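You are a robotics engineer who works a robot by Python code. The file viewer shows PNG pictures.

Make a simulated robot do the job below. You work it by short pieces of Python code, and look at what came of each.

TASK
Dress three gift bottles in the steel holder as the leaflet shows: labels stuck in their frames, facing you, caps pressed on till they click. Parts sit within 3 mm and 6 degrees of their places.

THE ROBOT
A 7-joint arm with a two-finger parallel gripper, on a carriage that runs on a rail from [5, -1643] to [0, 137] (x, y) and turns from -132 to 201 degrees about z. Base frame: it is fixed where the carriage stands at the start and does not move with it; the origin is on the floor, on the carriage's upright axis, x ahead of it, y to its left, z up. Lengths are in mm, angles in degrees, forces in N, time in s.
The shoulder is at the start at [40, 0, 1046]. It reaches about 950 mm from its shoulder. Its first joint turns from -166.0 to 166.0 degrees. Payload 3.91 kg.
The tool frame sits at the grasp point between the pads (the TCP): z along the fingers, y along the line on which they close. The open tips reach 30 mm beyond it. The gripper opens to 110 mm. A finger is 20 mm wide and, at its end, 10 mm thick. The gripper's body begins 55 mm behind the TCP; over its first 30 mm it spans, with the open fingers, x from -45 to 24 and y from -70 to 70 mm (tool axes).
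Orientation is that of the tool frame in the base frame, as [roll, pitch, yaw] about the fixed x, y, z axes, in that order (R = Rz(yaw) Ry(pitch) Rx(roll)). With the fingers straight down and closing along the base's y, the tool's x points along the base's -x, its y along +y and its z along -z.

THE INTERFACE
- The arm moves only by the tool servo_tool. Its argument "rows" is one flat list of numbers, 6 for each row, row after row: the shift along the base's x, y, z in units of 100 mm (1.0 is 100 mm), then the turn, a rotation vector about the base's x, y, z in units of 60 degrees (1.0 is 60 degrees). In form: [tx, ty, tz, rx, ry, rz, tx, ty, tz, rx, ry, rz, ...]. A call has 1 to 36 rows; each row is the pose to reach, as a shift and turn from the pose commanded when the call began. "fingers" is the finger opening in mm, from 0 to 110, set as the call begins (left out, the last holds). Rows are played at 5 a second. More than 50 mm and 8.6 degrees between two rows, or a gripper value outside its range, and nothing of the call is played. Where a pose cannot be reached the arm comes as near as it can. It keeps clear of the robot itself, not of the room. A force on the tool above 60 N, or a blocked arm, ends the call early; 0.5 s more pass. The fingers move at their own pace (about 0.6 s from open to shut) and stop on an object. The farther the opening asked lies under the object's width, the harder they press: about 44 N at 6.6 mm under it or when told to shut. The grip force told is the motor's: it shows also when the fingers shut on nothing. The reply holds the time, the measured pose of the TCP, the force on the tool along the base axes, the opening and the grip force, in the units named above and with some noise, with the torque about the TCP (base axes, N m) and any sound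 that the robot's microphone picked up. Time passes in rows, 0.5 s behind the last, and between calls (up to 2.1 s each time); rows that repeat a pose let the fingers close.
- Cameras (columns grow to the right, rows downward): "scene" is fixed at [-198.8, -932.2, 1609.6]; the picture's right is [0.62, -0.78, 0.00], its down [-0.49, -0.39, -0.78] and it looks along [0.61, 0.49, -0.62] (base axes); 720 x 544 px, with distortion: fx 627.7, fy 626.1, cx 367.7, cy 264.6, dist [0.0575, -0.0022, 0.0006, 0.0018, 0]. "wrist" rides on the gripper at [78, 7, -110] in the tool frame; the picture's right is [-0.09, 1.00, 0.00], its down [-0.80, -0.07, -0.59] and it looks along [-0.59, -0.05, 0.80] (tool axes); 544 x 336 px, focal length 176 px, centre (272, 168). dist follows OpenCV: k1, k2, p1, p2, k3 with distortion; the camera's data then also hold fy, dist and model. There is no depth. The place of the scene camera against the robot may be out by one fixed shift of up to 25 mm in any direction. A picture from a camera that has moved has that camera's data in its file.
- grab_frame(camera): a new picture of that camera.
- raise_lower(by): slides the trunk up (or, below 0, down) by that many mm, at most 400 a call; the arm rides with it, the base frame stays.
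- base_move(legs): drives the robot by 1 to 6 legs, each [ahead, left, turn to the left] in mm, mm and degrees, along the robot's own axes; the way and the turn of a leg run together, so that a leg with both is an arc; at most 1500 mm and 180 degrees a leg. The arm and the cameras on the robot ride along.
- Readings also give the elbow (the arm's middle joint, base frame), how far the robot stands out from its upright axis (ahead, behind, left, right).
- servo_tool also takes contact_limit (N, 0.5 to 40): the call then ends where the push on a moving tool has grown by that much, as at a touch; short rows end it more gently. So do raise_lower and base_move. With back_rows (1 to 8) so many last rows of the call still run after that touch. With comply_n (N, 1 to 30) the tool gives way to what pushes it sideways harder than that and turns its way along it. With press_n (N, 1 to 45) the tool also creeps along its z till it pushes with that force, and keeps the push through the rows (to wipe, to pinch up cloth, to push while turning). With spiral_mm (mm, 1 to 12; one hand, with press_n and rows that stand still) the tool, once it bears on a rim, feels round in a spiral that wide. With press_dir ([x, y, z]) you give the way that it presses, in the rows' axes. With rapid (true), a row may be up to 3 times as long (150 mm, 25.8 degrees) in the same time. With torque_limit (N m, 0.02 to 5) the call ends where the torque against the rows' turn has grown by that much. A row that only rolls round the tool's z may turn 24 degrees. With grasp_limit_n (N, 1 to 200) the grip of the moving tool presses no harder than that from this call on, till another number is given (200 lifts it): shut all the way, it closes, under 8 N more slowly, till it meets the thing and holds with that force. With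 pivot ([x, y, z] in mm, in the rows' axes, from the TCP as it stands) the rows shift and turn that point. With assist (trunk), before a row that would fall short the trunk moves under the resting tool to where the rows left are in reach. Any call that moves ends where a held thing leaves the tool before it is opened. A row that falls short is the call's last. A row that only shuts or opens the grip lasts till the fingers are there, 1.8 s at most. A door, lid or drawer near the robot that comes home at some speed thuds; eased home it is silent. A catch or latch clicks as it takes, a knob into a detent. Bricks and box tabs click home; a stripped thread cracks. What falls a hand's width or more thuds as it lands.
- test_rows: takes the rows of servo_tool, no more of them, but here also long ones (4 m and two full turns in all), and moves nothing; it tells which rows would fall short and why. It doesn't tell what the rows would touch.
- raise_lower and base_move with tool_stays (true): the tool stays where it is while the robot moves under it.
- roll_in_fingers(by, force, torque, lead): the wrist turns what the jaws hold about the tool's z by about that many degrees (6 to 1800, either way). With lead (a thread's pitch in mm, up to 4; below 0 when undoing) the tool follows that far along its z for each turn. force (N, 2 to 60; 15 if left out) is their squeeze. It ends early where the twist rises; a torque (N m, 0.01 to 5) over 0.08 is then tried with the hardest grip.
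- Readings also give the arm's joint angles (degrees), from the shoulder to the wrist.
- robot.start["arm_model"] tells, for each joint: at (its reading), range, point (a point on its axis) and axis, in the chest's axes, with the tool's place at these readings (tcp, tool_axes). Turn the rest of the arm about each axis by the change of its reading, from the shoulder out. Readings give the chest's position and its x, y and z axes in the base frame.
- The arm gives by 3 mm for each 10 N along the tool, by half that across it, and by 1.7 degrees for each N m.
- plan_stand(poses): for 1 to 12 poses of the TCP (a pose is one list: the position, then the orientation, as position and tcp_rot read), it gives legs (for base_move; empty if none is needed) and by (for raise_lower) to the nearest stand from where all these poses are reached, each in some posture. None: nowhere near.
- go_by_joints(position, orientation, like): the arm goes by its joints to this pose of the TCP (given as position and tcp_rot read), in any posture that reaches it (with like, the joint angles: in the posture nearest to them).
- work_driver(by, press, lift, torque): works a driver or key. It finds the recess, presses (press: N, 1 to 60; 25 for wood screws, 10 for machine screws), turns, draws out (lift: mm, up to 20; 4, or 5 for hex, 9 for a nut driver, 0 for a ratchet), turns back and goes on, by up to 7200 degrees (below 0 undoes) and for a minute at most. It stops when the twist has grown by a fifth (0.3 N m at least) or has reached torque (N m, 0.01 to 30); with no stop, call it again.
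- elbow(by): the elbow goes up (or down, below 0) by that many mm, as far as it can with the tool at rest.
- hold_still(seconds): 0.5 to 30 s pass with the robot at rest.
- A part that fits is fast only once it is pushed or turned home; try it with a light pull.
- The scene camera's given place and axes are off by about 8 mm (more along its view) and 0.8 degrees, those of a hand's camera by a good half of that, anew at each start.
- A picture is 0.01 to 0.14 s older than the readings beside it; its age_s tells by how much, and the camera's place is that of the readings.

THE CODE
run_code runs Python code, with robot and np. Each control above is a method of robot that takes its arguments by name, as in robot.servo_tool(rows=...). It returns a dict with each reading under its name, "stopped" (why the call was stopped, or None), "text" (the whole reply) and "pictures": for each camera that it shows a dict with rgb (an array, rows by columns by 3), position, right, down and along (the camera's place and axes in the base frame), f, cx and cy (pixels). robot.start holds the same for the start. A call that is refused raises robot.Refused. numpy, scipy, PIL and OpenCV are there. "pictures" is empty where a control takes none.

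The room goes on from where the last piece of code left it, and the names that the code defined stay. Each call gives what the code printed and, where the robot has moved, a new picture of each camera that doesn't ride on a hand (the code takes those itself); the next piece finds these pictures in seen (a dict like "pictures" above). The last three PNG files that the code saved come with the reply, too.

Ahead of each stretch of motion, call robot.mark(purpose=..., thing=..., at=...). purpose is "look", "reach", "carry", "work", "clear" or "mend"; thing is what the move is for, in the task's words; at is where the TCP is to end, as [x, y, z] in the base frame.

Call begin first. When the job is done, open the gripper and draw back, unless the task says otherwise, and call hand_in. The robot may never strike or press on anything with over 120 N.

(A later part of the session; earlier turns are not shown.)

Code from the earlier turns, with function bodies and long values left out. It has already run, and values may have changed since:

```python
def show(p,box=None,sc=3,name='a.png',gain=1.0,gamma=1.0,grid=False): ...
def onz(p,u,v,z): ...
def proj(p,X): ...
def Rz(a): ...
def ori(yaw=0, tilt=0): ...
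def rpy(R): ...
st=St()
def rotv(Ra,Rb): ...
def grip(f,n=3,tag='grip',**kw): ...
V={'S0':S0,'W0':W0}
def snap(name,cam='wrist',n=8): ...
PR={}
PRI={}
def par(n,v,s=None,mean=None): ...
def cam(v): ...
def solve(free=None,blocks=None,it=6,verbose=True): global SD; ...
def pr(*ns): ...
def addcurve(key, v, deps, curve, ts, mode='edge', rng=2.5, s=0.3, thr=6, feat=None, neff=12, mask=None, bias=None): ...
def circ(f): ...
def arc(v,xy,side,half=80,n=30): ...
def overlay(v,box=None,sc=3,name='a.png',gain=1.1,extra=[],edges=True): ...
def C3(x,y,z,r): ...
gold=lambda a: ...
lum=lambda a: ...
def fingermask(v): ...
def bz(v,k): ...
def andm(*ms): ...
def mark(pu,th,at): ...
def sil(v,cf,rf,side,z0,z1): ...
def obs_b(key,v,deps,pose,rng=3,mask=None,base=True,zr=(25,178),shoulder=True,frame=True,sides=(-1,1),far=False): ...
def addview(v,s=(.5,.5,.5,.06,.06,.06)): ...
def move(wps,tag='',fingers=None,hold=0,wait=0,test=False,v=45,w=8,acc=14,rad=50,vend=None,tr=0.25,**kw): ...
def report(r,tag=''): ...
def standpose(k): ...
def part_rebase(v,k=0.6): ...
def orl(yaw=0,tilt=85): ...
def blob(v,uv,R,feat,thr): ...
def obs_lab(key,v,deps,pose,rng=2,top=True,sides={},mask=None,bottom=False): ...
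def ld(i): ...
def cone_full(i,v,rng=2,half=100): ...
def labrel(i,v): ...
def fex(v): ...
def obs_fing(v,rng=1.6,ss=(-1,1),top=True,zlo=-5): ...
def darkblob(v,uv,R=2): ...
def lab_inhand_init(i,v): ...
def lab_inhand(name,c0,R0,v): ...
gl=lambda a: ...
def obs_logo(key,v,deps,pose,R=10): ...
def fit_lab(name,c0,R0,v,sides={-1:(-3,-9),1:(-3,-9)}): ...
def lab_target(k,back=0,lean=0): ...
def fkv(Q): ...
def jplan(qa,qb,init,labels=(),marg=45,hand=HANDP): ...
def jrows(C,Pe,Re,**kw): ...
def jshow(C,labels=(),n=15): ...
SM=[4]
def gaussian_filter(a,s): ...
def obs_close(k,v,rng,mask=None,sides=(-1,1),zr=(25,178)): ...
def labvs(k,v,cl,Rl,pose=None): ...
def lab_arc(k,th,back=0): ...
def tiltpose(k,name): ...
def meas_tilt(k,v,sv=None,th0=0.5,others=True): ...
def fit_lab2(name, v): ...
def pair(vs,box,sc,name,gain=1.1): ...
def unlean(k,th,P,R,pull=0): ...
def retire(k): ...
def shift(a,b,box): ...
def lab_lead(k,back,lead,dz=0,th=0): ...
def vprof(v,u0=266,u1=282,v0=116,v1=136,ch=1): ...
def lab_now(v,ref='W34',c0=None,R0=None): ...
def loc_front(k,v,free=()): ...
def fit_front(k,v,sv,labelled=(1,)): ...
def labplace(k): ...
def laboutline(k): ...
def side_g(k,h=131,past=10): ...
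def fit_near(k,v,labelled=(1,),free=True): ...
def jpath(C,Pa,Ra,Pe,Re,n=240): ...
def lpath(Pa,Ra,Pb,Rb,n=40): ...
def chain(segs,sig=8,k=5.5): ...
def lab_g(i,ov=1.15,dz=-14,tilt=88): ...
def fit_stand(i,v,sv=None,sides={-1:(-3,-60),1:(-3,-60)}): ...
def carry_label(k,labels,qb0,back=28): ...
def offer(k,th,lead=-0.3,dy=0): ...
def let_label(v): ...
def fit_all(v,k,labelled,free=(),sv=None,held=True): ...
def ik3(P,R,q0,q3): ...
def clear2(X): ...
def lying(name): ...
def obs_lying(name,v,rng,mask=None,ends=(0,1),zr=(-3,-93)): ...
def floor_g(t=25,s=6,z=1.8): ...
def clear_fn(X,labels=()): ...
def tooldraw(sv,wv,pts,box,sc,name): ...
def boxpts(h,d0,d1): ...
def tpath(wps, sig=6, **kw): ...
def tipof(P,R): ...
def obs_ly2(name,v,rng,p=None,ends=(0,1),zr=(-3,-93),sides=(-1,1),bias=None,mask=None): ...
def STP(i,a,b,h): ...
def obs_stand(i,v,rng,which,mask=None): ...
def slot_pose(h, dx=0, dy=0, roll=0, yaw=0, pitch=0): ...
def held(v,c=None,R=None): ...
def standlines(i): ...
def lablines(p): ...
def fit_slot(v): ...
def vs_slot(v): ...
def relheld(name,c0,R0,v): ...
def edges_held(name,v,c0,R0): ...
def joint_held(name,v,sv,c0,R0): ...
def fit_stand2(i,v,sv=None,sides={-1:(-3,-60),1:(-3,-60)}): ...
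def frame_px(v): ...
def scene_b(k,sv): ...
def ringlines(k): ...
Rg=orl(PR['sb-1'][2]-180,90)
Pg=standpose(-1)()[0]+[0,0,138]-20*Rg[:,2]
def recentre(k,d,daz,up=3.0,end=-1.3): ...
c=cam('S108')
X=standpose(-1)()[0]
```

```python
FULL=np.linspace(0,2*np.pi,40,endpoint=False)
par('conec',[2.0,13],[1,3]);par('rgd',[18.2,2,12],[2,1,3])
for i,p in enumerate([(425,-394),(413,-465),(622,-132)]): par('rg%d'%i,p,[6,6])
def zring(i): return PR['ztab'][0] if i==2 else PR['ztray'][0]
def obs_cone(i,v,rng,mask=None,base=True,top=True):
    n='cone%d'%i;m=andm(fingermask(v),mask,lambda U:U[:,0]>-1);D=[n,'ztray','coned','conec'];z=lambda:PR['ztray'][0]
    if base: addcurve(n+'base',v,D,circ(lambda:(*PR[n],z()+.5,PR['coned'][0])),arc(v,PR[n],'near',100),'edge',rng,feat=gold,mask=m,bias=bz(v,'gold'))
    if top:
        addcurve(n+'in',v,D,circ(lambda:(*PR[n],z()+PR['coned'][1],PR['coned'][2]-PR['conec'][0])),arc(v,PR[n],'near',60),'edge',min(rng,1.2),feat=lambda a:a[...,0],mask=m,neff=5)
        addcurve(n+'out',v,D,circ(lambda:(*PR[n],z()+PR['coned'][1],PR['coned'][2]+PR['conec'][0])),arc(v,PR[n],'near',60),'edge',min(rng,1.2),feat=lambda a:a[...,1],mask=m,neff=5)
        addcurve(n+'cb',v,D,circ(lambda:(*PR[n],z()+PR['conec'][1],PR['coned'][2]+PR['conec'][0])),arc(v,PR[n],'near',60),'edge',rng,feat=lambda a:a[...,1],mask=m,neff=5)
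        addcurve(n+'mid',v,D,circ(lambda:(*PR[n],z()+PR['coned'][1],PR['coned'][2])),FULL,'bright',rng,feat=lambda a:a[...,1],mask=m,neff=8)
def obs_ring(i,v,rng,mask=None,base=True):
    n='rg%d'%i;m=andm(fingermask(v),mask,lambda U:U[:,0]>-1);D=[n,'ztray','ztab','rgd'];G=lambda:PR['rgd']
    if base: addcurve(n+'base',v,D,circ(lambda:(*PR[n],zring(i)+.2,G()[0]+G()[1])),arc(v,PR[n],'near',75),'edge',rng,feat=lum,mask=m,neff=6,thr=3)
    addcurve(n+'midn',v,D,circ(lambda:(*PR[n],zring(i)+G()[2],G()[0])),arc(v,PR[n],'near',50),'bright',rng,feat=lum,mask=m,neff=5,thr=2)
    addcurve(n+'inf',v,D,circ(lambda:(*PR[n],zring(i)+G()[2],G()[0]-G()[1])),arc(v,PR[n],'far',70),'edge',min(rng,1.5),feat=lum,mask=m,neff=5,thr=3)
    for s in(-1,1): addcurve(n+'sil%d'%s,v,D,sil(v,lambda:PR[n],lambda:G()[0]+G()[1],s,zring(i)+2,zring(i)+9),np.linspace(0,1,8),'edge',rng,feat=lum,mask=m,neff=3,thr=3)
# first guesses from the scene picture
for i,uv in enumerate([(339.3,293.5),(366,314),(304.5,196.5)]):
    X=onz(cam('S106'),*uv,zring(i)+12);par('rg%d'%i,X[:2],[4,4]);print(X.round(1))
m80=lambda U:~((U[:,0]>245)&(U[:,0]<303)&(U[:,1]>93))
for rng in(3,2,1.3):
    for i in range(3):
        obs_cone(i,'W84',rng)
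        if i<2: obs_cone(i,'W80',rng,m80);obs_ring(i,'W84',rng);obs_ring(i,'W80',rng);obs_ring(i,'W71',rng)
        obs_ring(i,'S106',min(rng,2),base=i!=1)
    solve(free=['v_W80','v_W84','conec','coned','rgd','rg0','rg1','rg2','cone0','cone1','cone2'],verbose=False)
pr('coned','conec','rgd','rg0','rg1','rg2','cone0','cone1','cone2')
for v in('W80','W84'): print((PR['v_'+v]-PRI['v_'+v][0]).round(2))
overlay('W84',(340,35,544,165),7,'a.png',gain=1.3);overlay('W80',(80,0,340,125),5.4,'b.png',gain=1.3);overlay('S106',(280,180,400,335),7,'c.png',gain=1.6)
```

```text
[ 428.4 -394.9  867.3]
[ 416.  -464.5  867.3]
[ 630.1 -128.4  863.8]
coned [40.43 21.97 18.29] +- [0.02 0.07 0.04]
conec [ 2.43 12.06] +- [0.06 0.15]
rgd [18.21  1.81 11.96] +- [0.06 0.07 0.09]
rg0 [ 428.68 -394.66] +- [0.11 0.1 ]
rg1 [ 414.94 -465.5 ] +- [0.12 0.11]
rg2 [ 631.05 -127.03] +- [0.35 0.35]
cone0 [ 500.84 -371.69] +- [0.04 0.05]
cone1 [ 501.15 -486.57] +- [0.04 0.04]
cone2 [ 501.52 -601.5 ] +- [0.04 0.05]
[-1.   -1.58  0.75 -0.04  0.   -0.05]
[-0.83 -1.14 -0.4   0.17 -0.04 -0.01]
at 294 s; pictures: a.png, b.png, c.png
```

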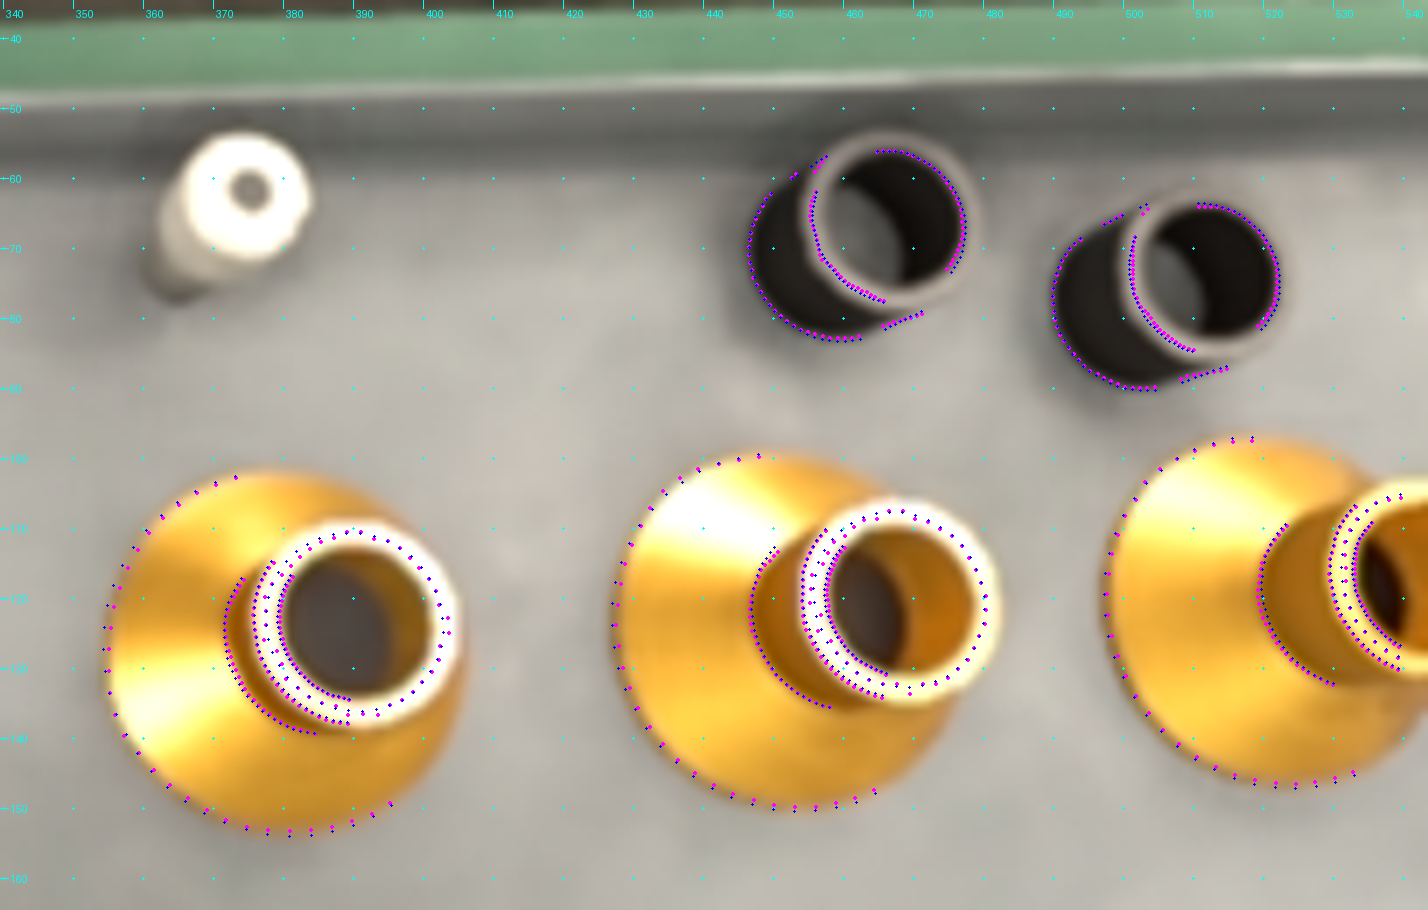

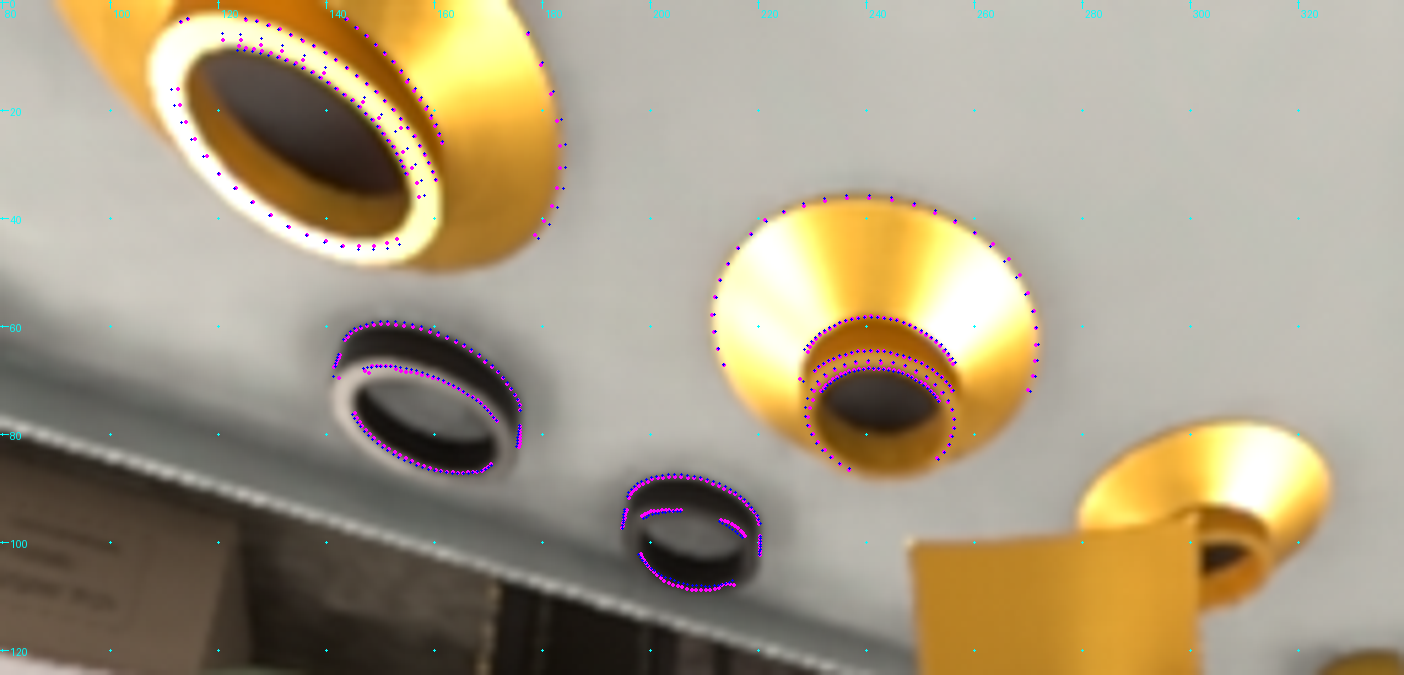

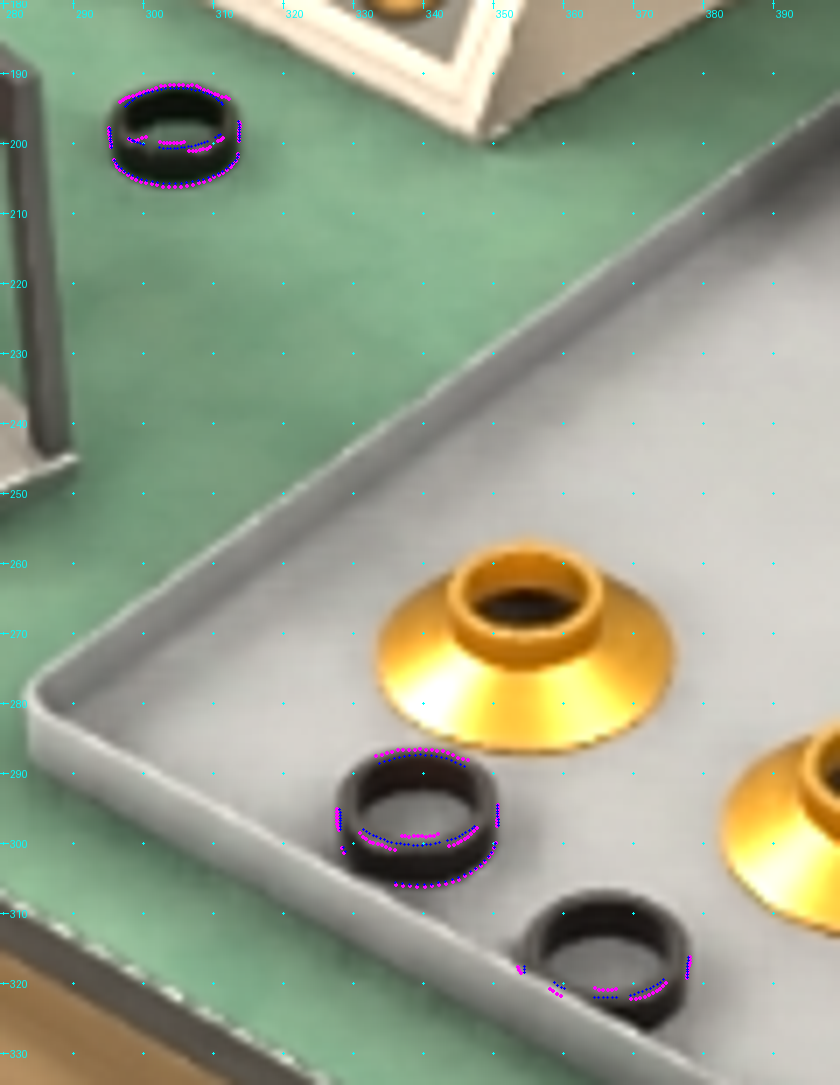

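```python
import inspect
print(st.P, rpy(st.R) if 'rpy' in globals() else None)
print({k:(v if not isinstance(v,(dict,)) else '...') for k,v in st.last.items() if k!='pictures' and k!='text'})
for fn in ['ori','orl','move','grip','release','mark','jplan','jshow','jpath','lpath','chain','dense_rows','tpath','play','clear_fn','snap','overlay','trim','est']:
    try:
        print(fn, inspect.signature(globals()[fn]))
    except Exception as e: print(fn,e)
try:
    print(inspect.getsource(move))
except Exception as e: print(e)
```

```text
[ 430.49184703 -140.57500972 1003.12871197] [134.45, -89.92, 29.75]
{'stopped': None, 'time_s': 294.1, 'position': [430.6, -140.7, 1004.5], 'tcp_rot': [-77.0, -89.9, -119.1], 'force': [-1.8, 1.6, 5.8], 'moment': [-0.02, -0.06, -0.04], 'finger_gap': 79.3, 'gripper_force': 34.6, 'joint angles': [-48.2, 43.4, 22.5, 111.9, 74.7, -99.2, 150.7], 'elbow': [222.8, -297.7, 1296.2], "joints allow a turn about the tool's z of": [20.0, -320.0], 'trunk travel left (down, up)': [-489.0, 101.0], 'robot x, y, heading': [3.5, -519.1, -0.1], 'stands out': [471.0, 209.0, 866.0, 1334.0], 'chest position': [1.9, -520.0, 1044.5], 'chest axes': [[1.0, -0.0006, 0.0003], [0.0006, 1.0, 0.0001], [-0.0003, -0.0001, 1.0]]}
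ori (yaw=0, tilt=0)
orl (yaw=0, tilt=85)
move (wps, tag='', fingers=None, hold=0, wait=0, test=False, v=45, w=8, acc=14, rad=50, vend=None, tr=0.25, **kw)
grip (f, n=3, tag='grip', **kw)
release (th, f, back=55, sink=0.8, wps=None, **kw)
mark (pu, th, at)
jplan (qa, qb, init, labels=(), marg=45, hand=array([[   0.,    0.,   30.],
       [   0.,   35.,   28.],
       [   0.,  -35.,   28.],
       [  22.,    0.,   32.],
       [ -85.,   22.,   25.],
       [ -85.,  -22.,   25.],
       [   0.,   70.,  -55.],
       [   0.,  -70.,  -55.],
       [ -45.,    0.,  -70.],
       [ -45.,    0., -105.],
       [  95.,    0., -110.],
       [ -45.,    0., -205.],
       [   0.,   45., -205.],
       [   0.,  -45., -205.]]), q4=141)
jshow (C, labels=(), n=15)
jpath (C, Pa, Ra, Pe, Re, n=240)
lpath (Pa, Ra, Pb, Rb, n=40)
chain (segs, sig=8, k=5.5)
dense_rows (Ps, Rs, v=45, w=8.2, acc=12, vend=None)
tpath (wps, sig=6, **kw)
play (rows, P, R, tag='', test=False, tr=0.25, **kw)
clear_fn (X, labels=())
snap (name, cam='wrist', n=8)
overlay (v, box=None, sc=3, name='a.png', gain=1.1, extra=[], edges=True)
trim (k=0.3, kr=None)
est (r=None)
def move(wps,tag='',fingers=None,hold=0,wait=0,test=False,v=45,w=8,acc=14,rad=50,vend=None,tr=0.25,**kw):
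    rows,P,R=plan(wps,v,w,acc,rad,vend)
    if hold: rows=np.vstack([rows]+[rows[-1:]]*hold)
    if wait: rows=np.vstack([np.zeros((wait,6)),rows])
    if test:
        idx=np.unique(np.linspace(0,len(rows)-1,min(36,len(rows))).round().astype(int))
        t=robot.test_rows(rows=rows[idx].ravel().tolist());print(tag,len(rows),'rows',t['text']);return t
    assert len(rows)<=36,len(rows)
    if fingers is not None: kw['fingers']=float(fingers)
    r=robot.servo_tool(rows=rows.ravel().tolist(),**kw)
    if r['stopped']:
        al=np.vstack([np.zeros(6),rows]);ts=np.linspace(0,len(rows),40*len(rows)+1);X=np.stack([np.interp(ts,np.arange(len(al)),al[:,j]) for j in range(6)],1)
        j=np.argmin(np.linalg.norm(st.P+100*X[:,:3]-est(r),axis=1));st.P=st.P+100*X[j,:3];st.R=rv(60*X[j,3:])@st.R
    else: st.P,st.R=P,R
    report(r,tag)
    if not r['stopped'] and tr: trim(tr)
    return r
at 294 s; pictures: none, as the robot has not moved
```

```python
print(list(V.keys()))
print({k:np.round(v,2).tolist() for k,v in PR.items() if not k.startswith('v_')})
show(V['S108'],None,2,'a.png'); show(V['W108'],None,2.5,'b.png'); show(V['W84'],None,2.5,'c.png')
```

```text
['S0', 'W0', 'W1', 'S1', 'W2', 'S2', 'W3', 'S3', 'W4', 'W5', 'W6', 'W7', 'W8', 'W9', 'W10', 'W11', 'W12', 'W13', 'W14', 'W15', 'W16', 'W17', 'S17', 'W18', 'W19', 'S19', 'W20', 'S20', 'W21', 'S21', 'W22', 'S22', 'W23', 'S23', 'W24', 'S24', 'W25', 'S25', 'W26', 'S26', 'W27', 'W28', 'S28', 'W29', 'S29', 'W30', 'S30', 'W31', 'S31', 'W32', 'S32', 'W33', 'S33', 'W34', 'W35', 'S35', 'W36', 'S36', 'W37', 'S37', 'W38', 'S38', 'W39', 'S39', 'W40', 'S40', 'W41', 'W42', 'S42', 'W43', 'S43', 'W44', 'S44', 'W45', 'S45', 'W46', 'S46', 'W47', 'S47', 'W48', 'S48', 'W49', 'S49', 'W50', 'S50', 'W51', 'S51', 'W52', 'S52', 'W53', 'S53',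 'W54', 'S54', 'W55', 'S55', 'W56', 'S56', 'W57', 'S57', 'W58', 'W59', 'S59', 'W60', 'S60', 'W61', 'S61', 'W62', 'W63', 'W64', 'S64', 'W65', 'S65', 'W66', 'S66', 'W67', 'S67', 'W68', 'S68', 'W69', 'W70', 'W71', 'S71', 'W72', 'S72', 'W73', 'S73', 'W74', 'S74', 'S75', 'W75', 'W76', 'S76', 'W77', 'W78', 'W79', 'S79', 'S80', 'W80', 'W81', 'S81', 'W82', 'S82', 'W83', 'S83', 'W84', 'S84', 'W85', 'S85', 'W86', 'S86', 'W87', 'S87', 'W88', 'S88', 'W89', 'S89', 'W90', 'S90', 'W91', 'W92', 'W93', 'W94', 'S94', 'W95', 'S95', 'Wref', 'W96', 'S96', 'W97', 'S97', 'W98', 'S98', 'W99', 'S99', 'W100', 'S100', 'W101', 'S101', 'W102', 'S102', 'W103', 'S103', 'W104', 'S104', 'W105', 'S105', 'W106', 'S106', 'W107', 'S107', 'W108', 'S108']
{'cs': [1.64, 11.27, -5.0, -0.13, 0.99, 0.03], 'cw': [2.31, -4.88, 1.81, -0.45, -0.17, -0.08], 'pp': [-0.69, -0.46, -0.45, -0.45], 'H': [481.47, -35.64, -15.7, 862.73], 'Hd': [114.81, 178.81, 54.83, 54.49], 'Hr': [44.54, 49.07, 4.99], 'Ht': [-41.81, 57.29], 'pour1': [413.64, -618.34, 881.55], 'pour3': [366.78, -778.61, 877.36], 'blk1': [501.52, -471.3, 444.1], 'blk3': [503.47, -661.53, 441.08], 'tc': [347.7, 244.69, 851.42], 'railFR': [476.21, -220.58, 988.04], 'railBR': [486.35, -219.02, 984.85], 'railBL': [597.96, 143.7, 973.92], 'scr': [22.59, 25.39, 46.2, -63.68], 'ztray': [855.34], 'coned': [40.43, 21.97, 18.29], 'cod': [43.57, 17.89], 'cone0': [500.84, -371.69], 'cone1': [501.15, -486.57], 'cone2': [501.52, -601.5], 'co0': [606.08, -371.26], 'co1': [606.19, -486.33], 'co2': [606.55, -600.9], 'tab': [348.0, 0.0, 852.0], 'b_gold_scene': [-0.28], 'b_gold_wrist': [-0.51], 'held_W4': [1.44, -0.11, 39.16], 'held_W5': [1.78, 0.08, 38.65], 'held_W8': [2.73, -0.12, 39.53], 'held_W9': [3.01, 0.12, 39.31], 'held_W12': [2.74, 0.01, 39.0], 'held_W13': [3.32, -0.06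, 38.17], 'bo0': [726.87, -334.63], 'bo1': [716.15, -485.57], 'bo2': [743.61, -665.26], 'bod': [39.2, 185.03], 'frd': [35.29, 53.14, 153.53], 'fr0': [255.14], 'fr1': [139.84], 'fr2': [118.66], 'b_red_scene': [0.03], 'b_red_wrist': [-0.13], 'hc-1': [0.32, 0.84], 'hc0': [-0.39, 1.29], 'hc1': [0.13, 0.44], 'hb19': [-0.16, -0.37, 0.54, 0.15, -0.19, -0.35], 'hb20': [-0.16, -0.12, 0.47, 0.5, -0.43, -1.33], 'hbz': [3.58], 'sb1': [-0.72, 1.28, 164.74], 'hb24': [-0.01, -0.03, -0.51, -0.32, 0.09, -0.76], 'sb0': [0.59, 0.62, 165.12], 'hb28': [-0.92, -0.22, 3.09, 0.06, -0.47, 2.76], 'rail': [46.04, 54.5, 122.67, 100.4], 'capd': [18.69, 35.12], 'cap0': [467.49, -730.79], 'cap1': [579.2, -770.66], 'cap2': [381.81, -880.0], 'ztab': [851.79], 'lad': [22.16, 2.0, 96.21], 'logo': [-53.08, -10.0], 'la0': [541.72, -760.24, 179.71, -0.01, 0.14], 'la1': [631.04, -760.79, 180.47, 0.21, -0.08], 'la2': [721.26, -760.42, 180.9, 0.03, -0.07], 'b_lab_scene': [-0.06], 'b_lab_wrist': [-0.2], 'fg': [0.96, 9.71, 30.16], 'hl32': [0.06, 0.06, 0.0, 0.05, 0.05, -0.25], 'hl33': [-0.17, 0.33, -0.14, 0.09, -0.56, -0.04], 'hl34': [0.03, 0.32, -0.04, 0.18, -0.01, -0.07], 'sb-1': [-1.13, 1.34, 164.23], 'hl35': [0.54, 0.28, 0.33, 0.13, 0.4, -0.52], 'tmp': [-0.11, 0.03, 0.08, 0.06, 0.28, 0.01], 'tlW36': [0.65, -0.26, -0.78, -0.25, -0.09], 'tlW37': [2.46, -0.3, -0.51, -0.14, -0.06], 'tlW38': [2.56, -0.17, -0.58, -0.09, -0.07], 'tlW39': [2.5, -0.23, -0.32, -0.15, -0.04], 'tlW40': [0.49, -0.28, 0.05, -0.69, -0.0], 'tlW42': [0.36, -0.2, -0.71, -0.18, -0.08], 'tlW44': [1.34, -0.16, -1.05, 0.07, -0.11], 'tlW49': [0.15, 0.04, 0.83, -0.05, 0.09], 'tlW52': [1.35, -0.19, -0.38, -0.2, -0.04], 'tlW55': [1.38, -0.24, -0.08, -0.22, -0.02], 'tlW56': [1.43, -0.18, 0.03, -0.24, -0.0], 'hl63': [-0.13, -0.4, 0.02, -0.05, 0.07, -0.51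], 'hl64': [0.01, 0.05, -0.02, 0.08, 0.05, 0.23], 'tlW65': [1.97, -0.23, 0.22, 0.38, 0.03], 'tlW66': [2.13, -0.19, -0.03, 0.35, 0.0], 'hl70': [0.13, -0.36, -0.07, -0.29, 0.33, -0.76], 'hl71': [0.02, 0.06, -0.03, 0.07, 0.11, 0.18], 'tlW72': [1.59, -0.07, 0.26, 0.05, 0.03], 'tlW73': [1.54, -0.06, 0.22, 0.01, 0.02], 'lf': [170.83, -14.3, 0.34, 49.37, -0.12], 'b_lf': [0.7], 'lt': [670.18, -559.55, 854.55, 130.03, -0.39], 'lt2': [669.66, -558.99, 855.16, 130.67, -0.14], 'b_l2': [-0.26], 'b_l2s': [0.24], 'std': [8.54, 27.2, 4.42, 23.4, 21.12], 'st0': [538.93, -760.82, 0.24], 'st1': [628.83, -760.61, 0.44], 'st2': [718.36, -760.2, -0.34], 'h84': [0.38, -0.04, 0.19, 0.04, 0.02, 0.45], 'h85': [0.58, -0.13, 0.16, -0.15, -1.09, 0.28], 'h86': [0.12, 0.09, 0.12, 0.04, -0.71, 0.15], 'j84': [0.07, 0.02, -0.26, 0.09, -0.0, -0.01], 'j85': [0.05, 0.07, -0.15, -0.02, 0.0, 0.0], 'j86': [0.1, 0.06, -0.53, 0.06, 0.02, 0.01], 'hl90': [-0.01, -0.01, 0.0, -0.11, 0.03, -0.24], 'hl93': [0.37, -0.11, -0.17, -0.1, 0.02, -0.15], 'hl94': [-0.03, -0.0, -0.02, 0.0, 0.7, -0.03], 'tlW95': [0.31, -0.01, 0.51, 0.22, 0.06], 'tlW97': [1.25, -0.06, -0.04, 0.04, -0.0], 'tlW98': [1.37, -0.05, -0.06, 0.11, -0.01], 'tlW99': [1.37, -0.05, -0.14, 0.04, -0.02], 'tlW101': [-0.07, -0.02, -0.08, 0.1, 0.01], 'tlW102': [1.4, -0.07, -0.03, 0.07, -0.0], 'tlW103': [1.41, -0.09, -0.09, 0.1, -0.01], 'tmpb': [2.44, -2.21], 'conec': [2.43, 12.06], 'rgd': [18.21, 1.81, 11.96], 'rg0': [428.68, -394.66], 'rg1': [414.94, -465.5], 'rg2': [631.05, -127.03]}
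at 294 s; pictures: a.png, b.png, c.png
```

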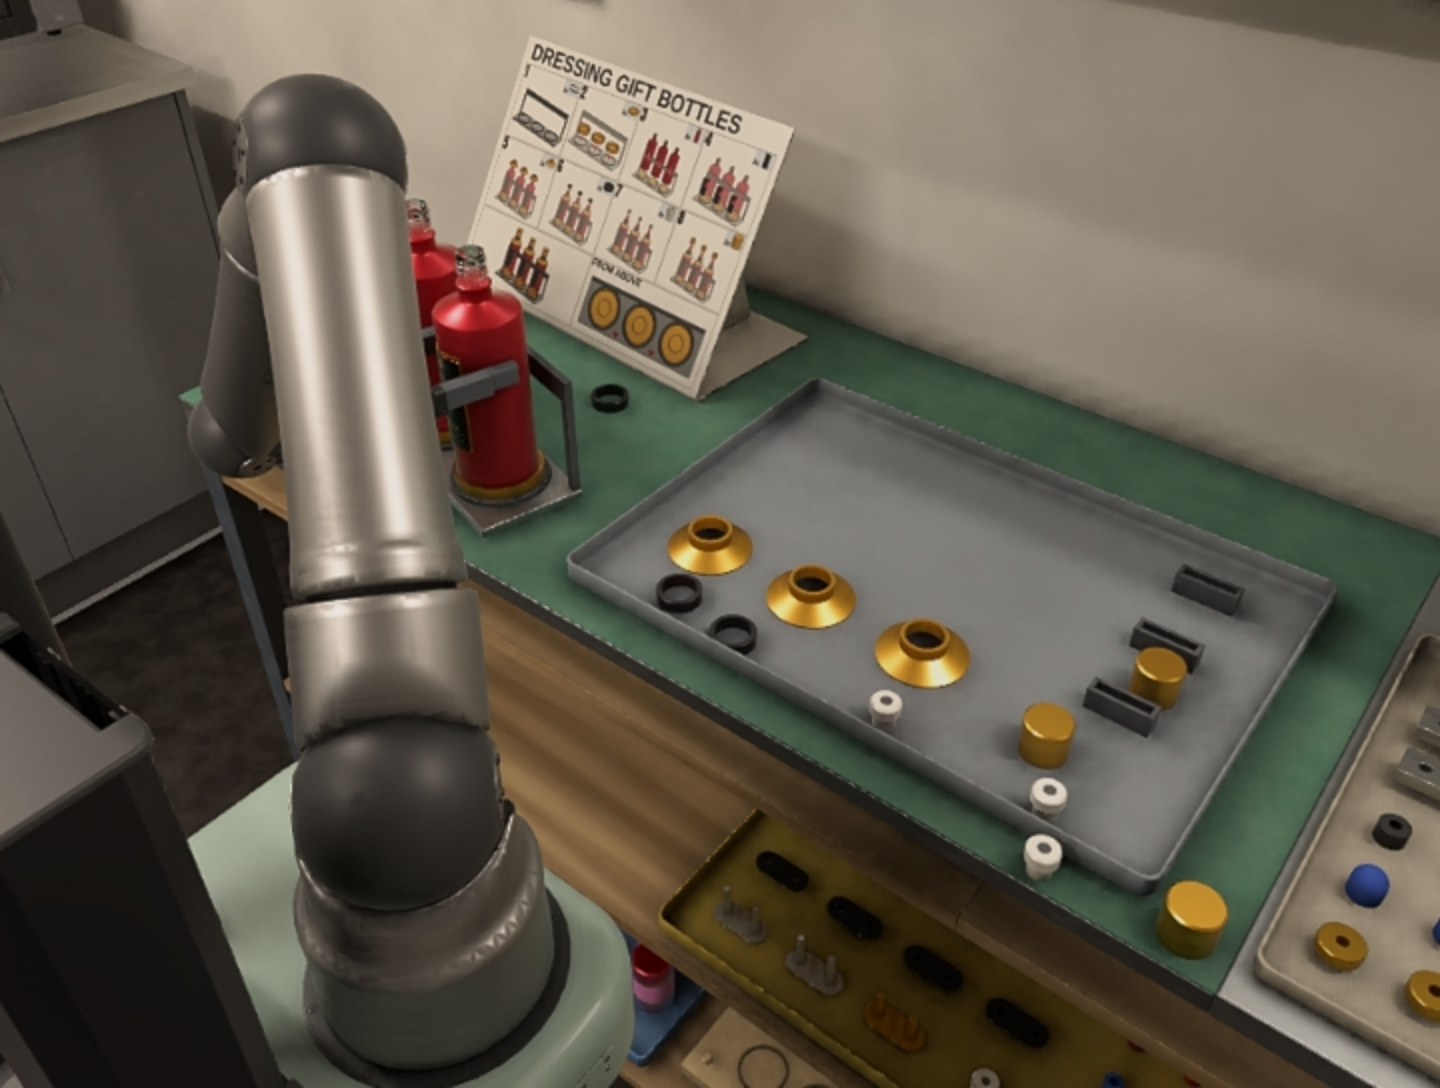

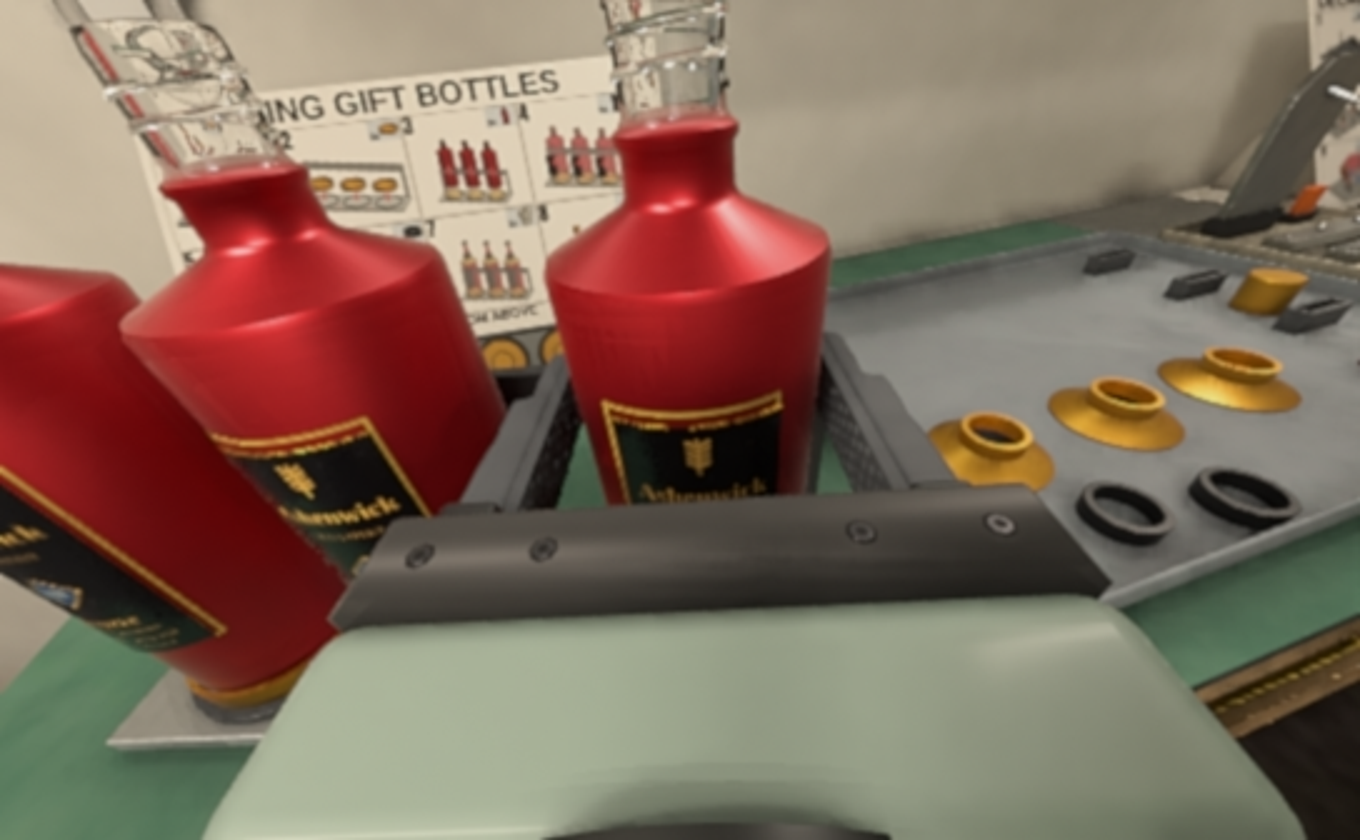

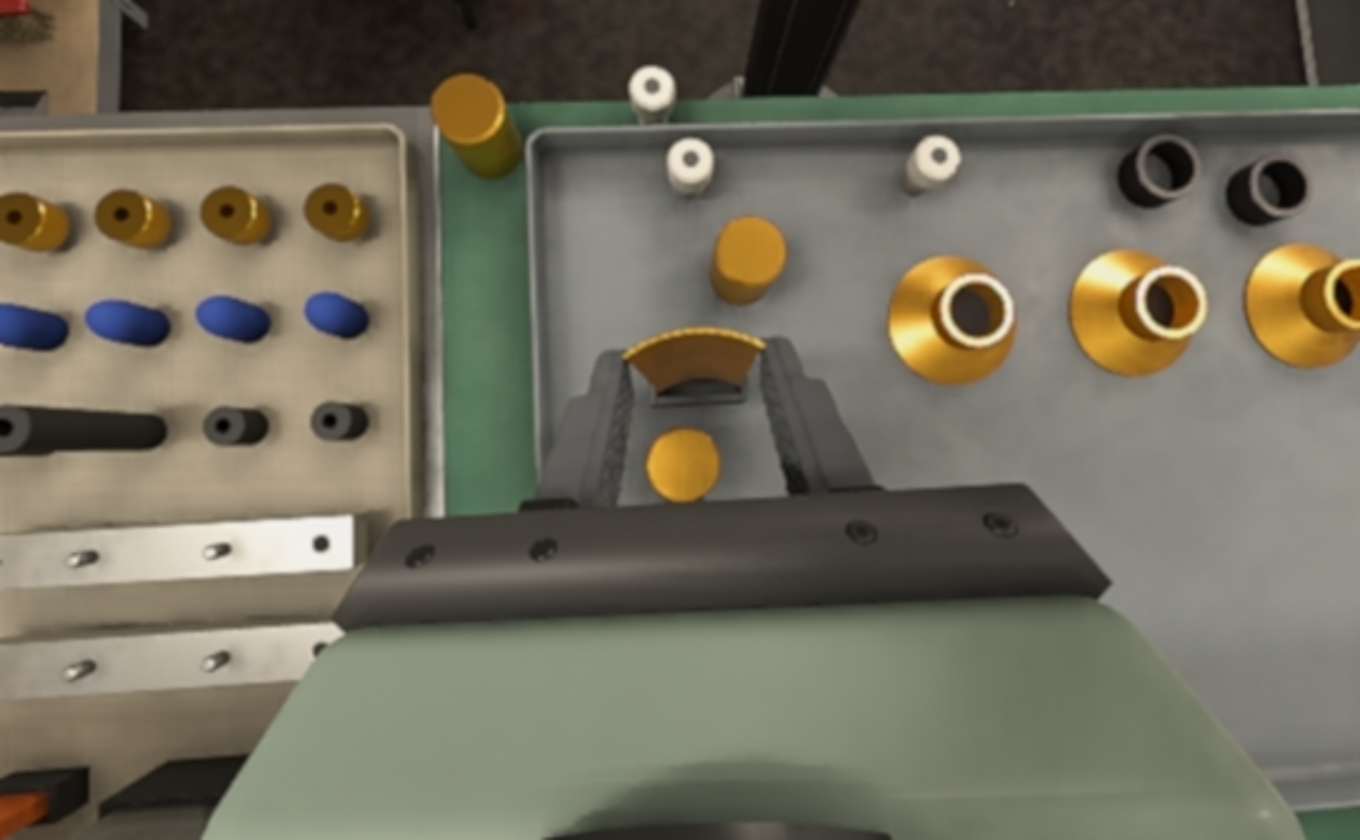

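```python
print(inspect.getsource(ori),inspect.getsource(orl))
Pb=st.P-80*st.R[:,2]
t=move([Pb],'back',test=True)
print(st.R.round(3))
```

```text
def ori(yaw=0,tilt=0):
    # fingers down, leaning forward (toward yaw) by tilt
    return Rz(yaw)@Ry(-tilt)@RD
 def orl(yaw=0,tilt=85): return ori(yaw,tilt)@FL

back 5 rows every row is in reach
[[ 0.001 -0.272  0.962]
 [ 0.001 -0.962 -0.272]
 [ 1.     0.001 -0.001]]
at 294 s; pictures: scene
```

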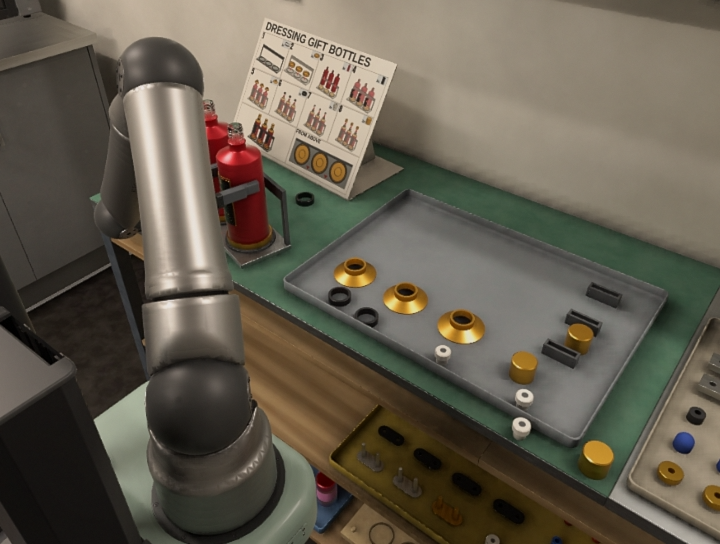

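```python
Pb=st.P-80*st.R[:,2]+[0,0,1.5]
mark('clear','right bottle',Pb)
r=move([Pb],'back',fingers=94,wait=4,v=25)
snap('W109');snap('S109','scene');addview('W109');addview('S109') if False else None
show(V['W109'],None,2.5,'b.png')
```

```text
back t 297.0 [ 355.3 -118.7 1003.9] d [ 1.8  0.  -0.8] dr [ 0.2 -0.2  0. ] F [-0.5, 0.1, 0.9] M [0.03, 0.01, 0.01] gap 94.2 gf 0.1 q [-61, 42, 19, 113, 85, -102, 154]
at 297 s; pictures: scene, b.png
```

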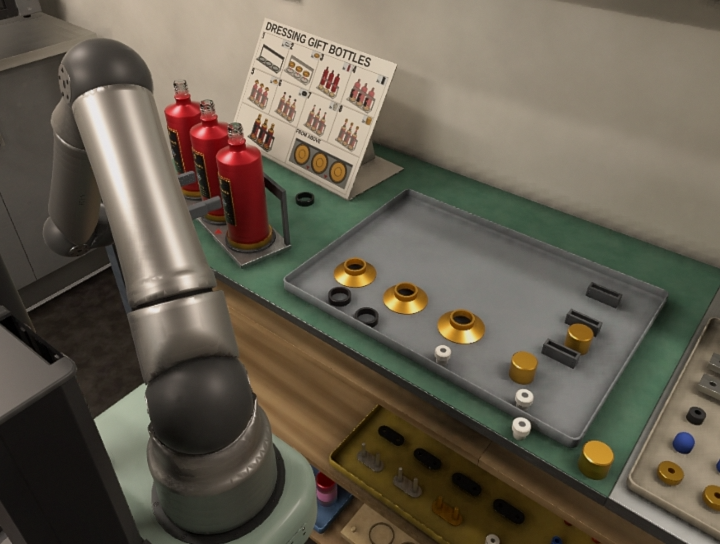

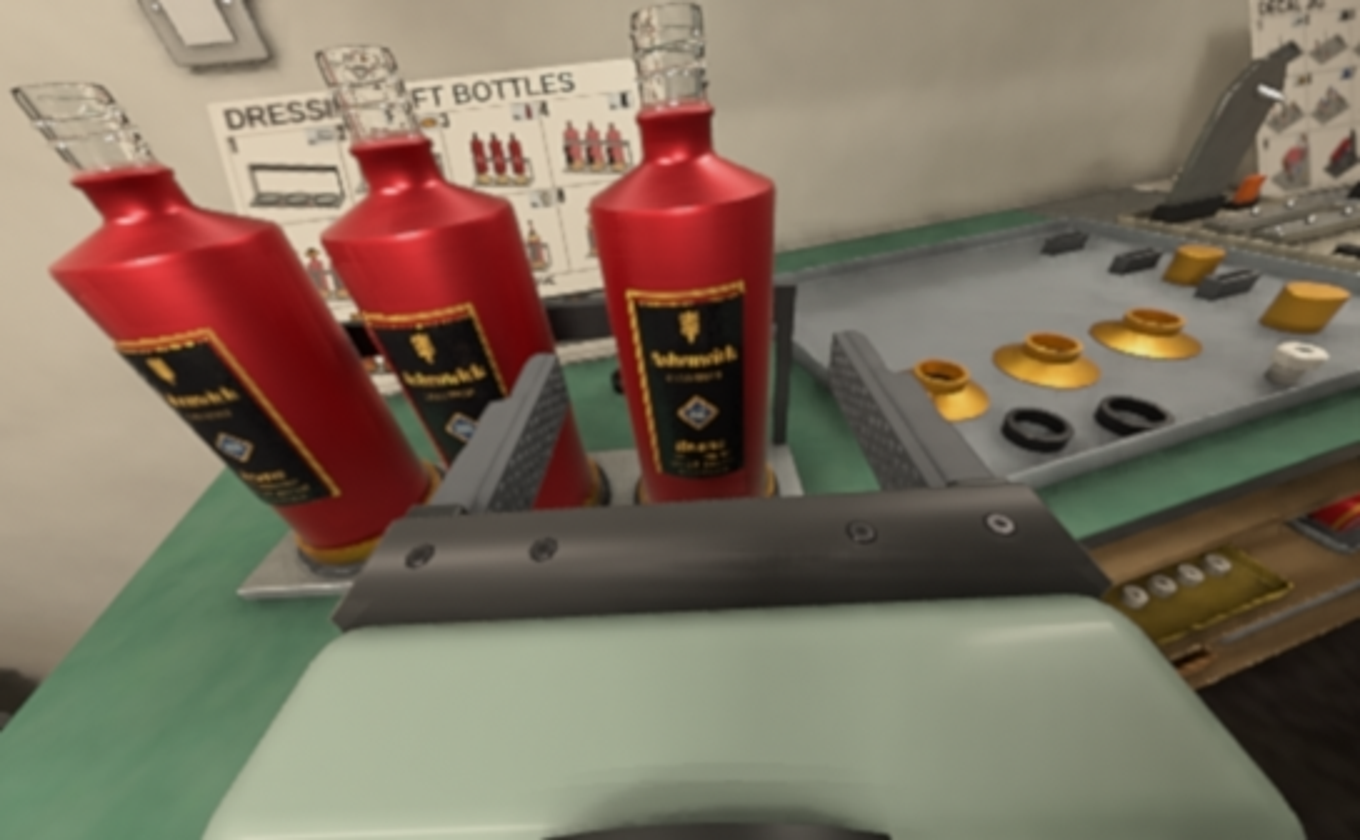

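```python
retire(-1)
par('sb-1',PR['sb-1'],[2,2,1])
v='W109'
for rng in(2.5,1.5):
    for j in(-1,0,1):
        D=['sb%d'%j,'H','hbz'];SM[0]=4
        obs_b('sb%d'%j,v,D,standpose(j),rng,base=False,frame=False,zr=(100,181) if j==-1 else (158,181))
    solve(free=['v_'+v,'sb-1'],verbose=False)
print(PR['sb-1'],(PR['v_'+v]-PRI['v_'+v][0]).round(2))
for k in(-1,0,1): print(k,scene_b(k,'S109'),PR['sb%d'%k].round(2))
ex=[]
for k in(-1,0,1):
    c=standpose(k)()[0]
    for h,r_ in[(198,14),(212,15.5),(240,13.3)]: ex.append(C3(c[0],c[1],c[2]+h,r_)[::3])
overlay(v,(110,0,330,110),7,'a.png',extra=ex)
overlay('S109',(155,70,275,180),10,'b.png',extra=ex)
show(V['W107'],(200,0,340,110),9,'c.png',grid=10)
```

```text
[ -1.23528171   0.64953622 164.22949793] [-1.16 -0.89  0.25  0.   -0.03 -0.01]
-1 [-1.03 -0.45] [ -1.24   0.65 164.23]
0 [ 1.2  -2.18] [  0.59   0.62 165.12]
1 [-1.59 -0.57] [ -0.72   1.28 164.74]
at 297 s; pictures: a.png, b.png, c.png
```

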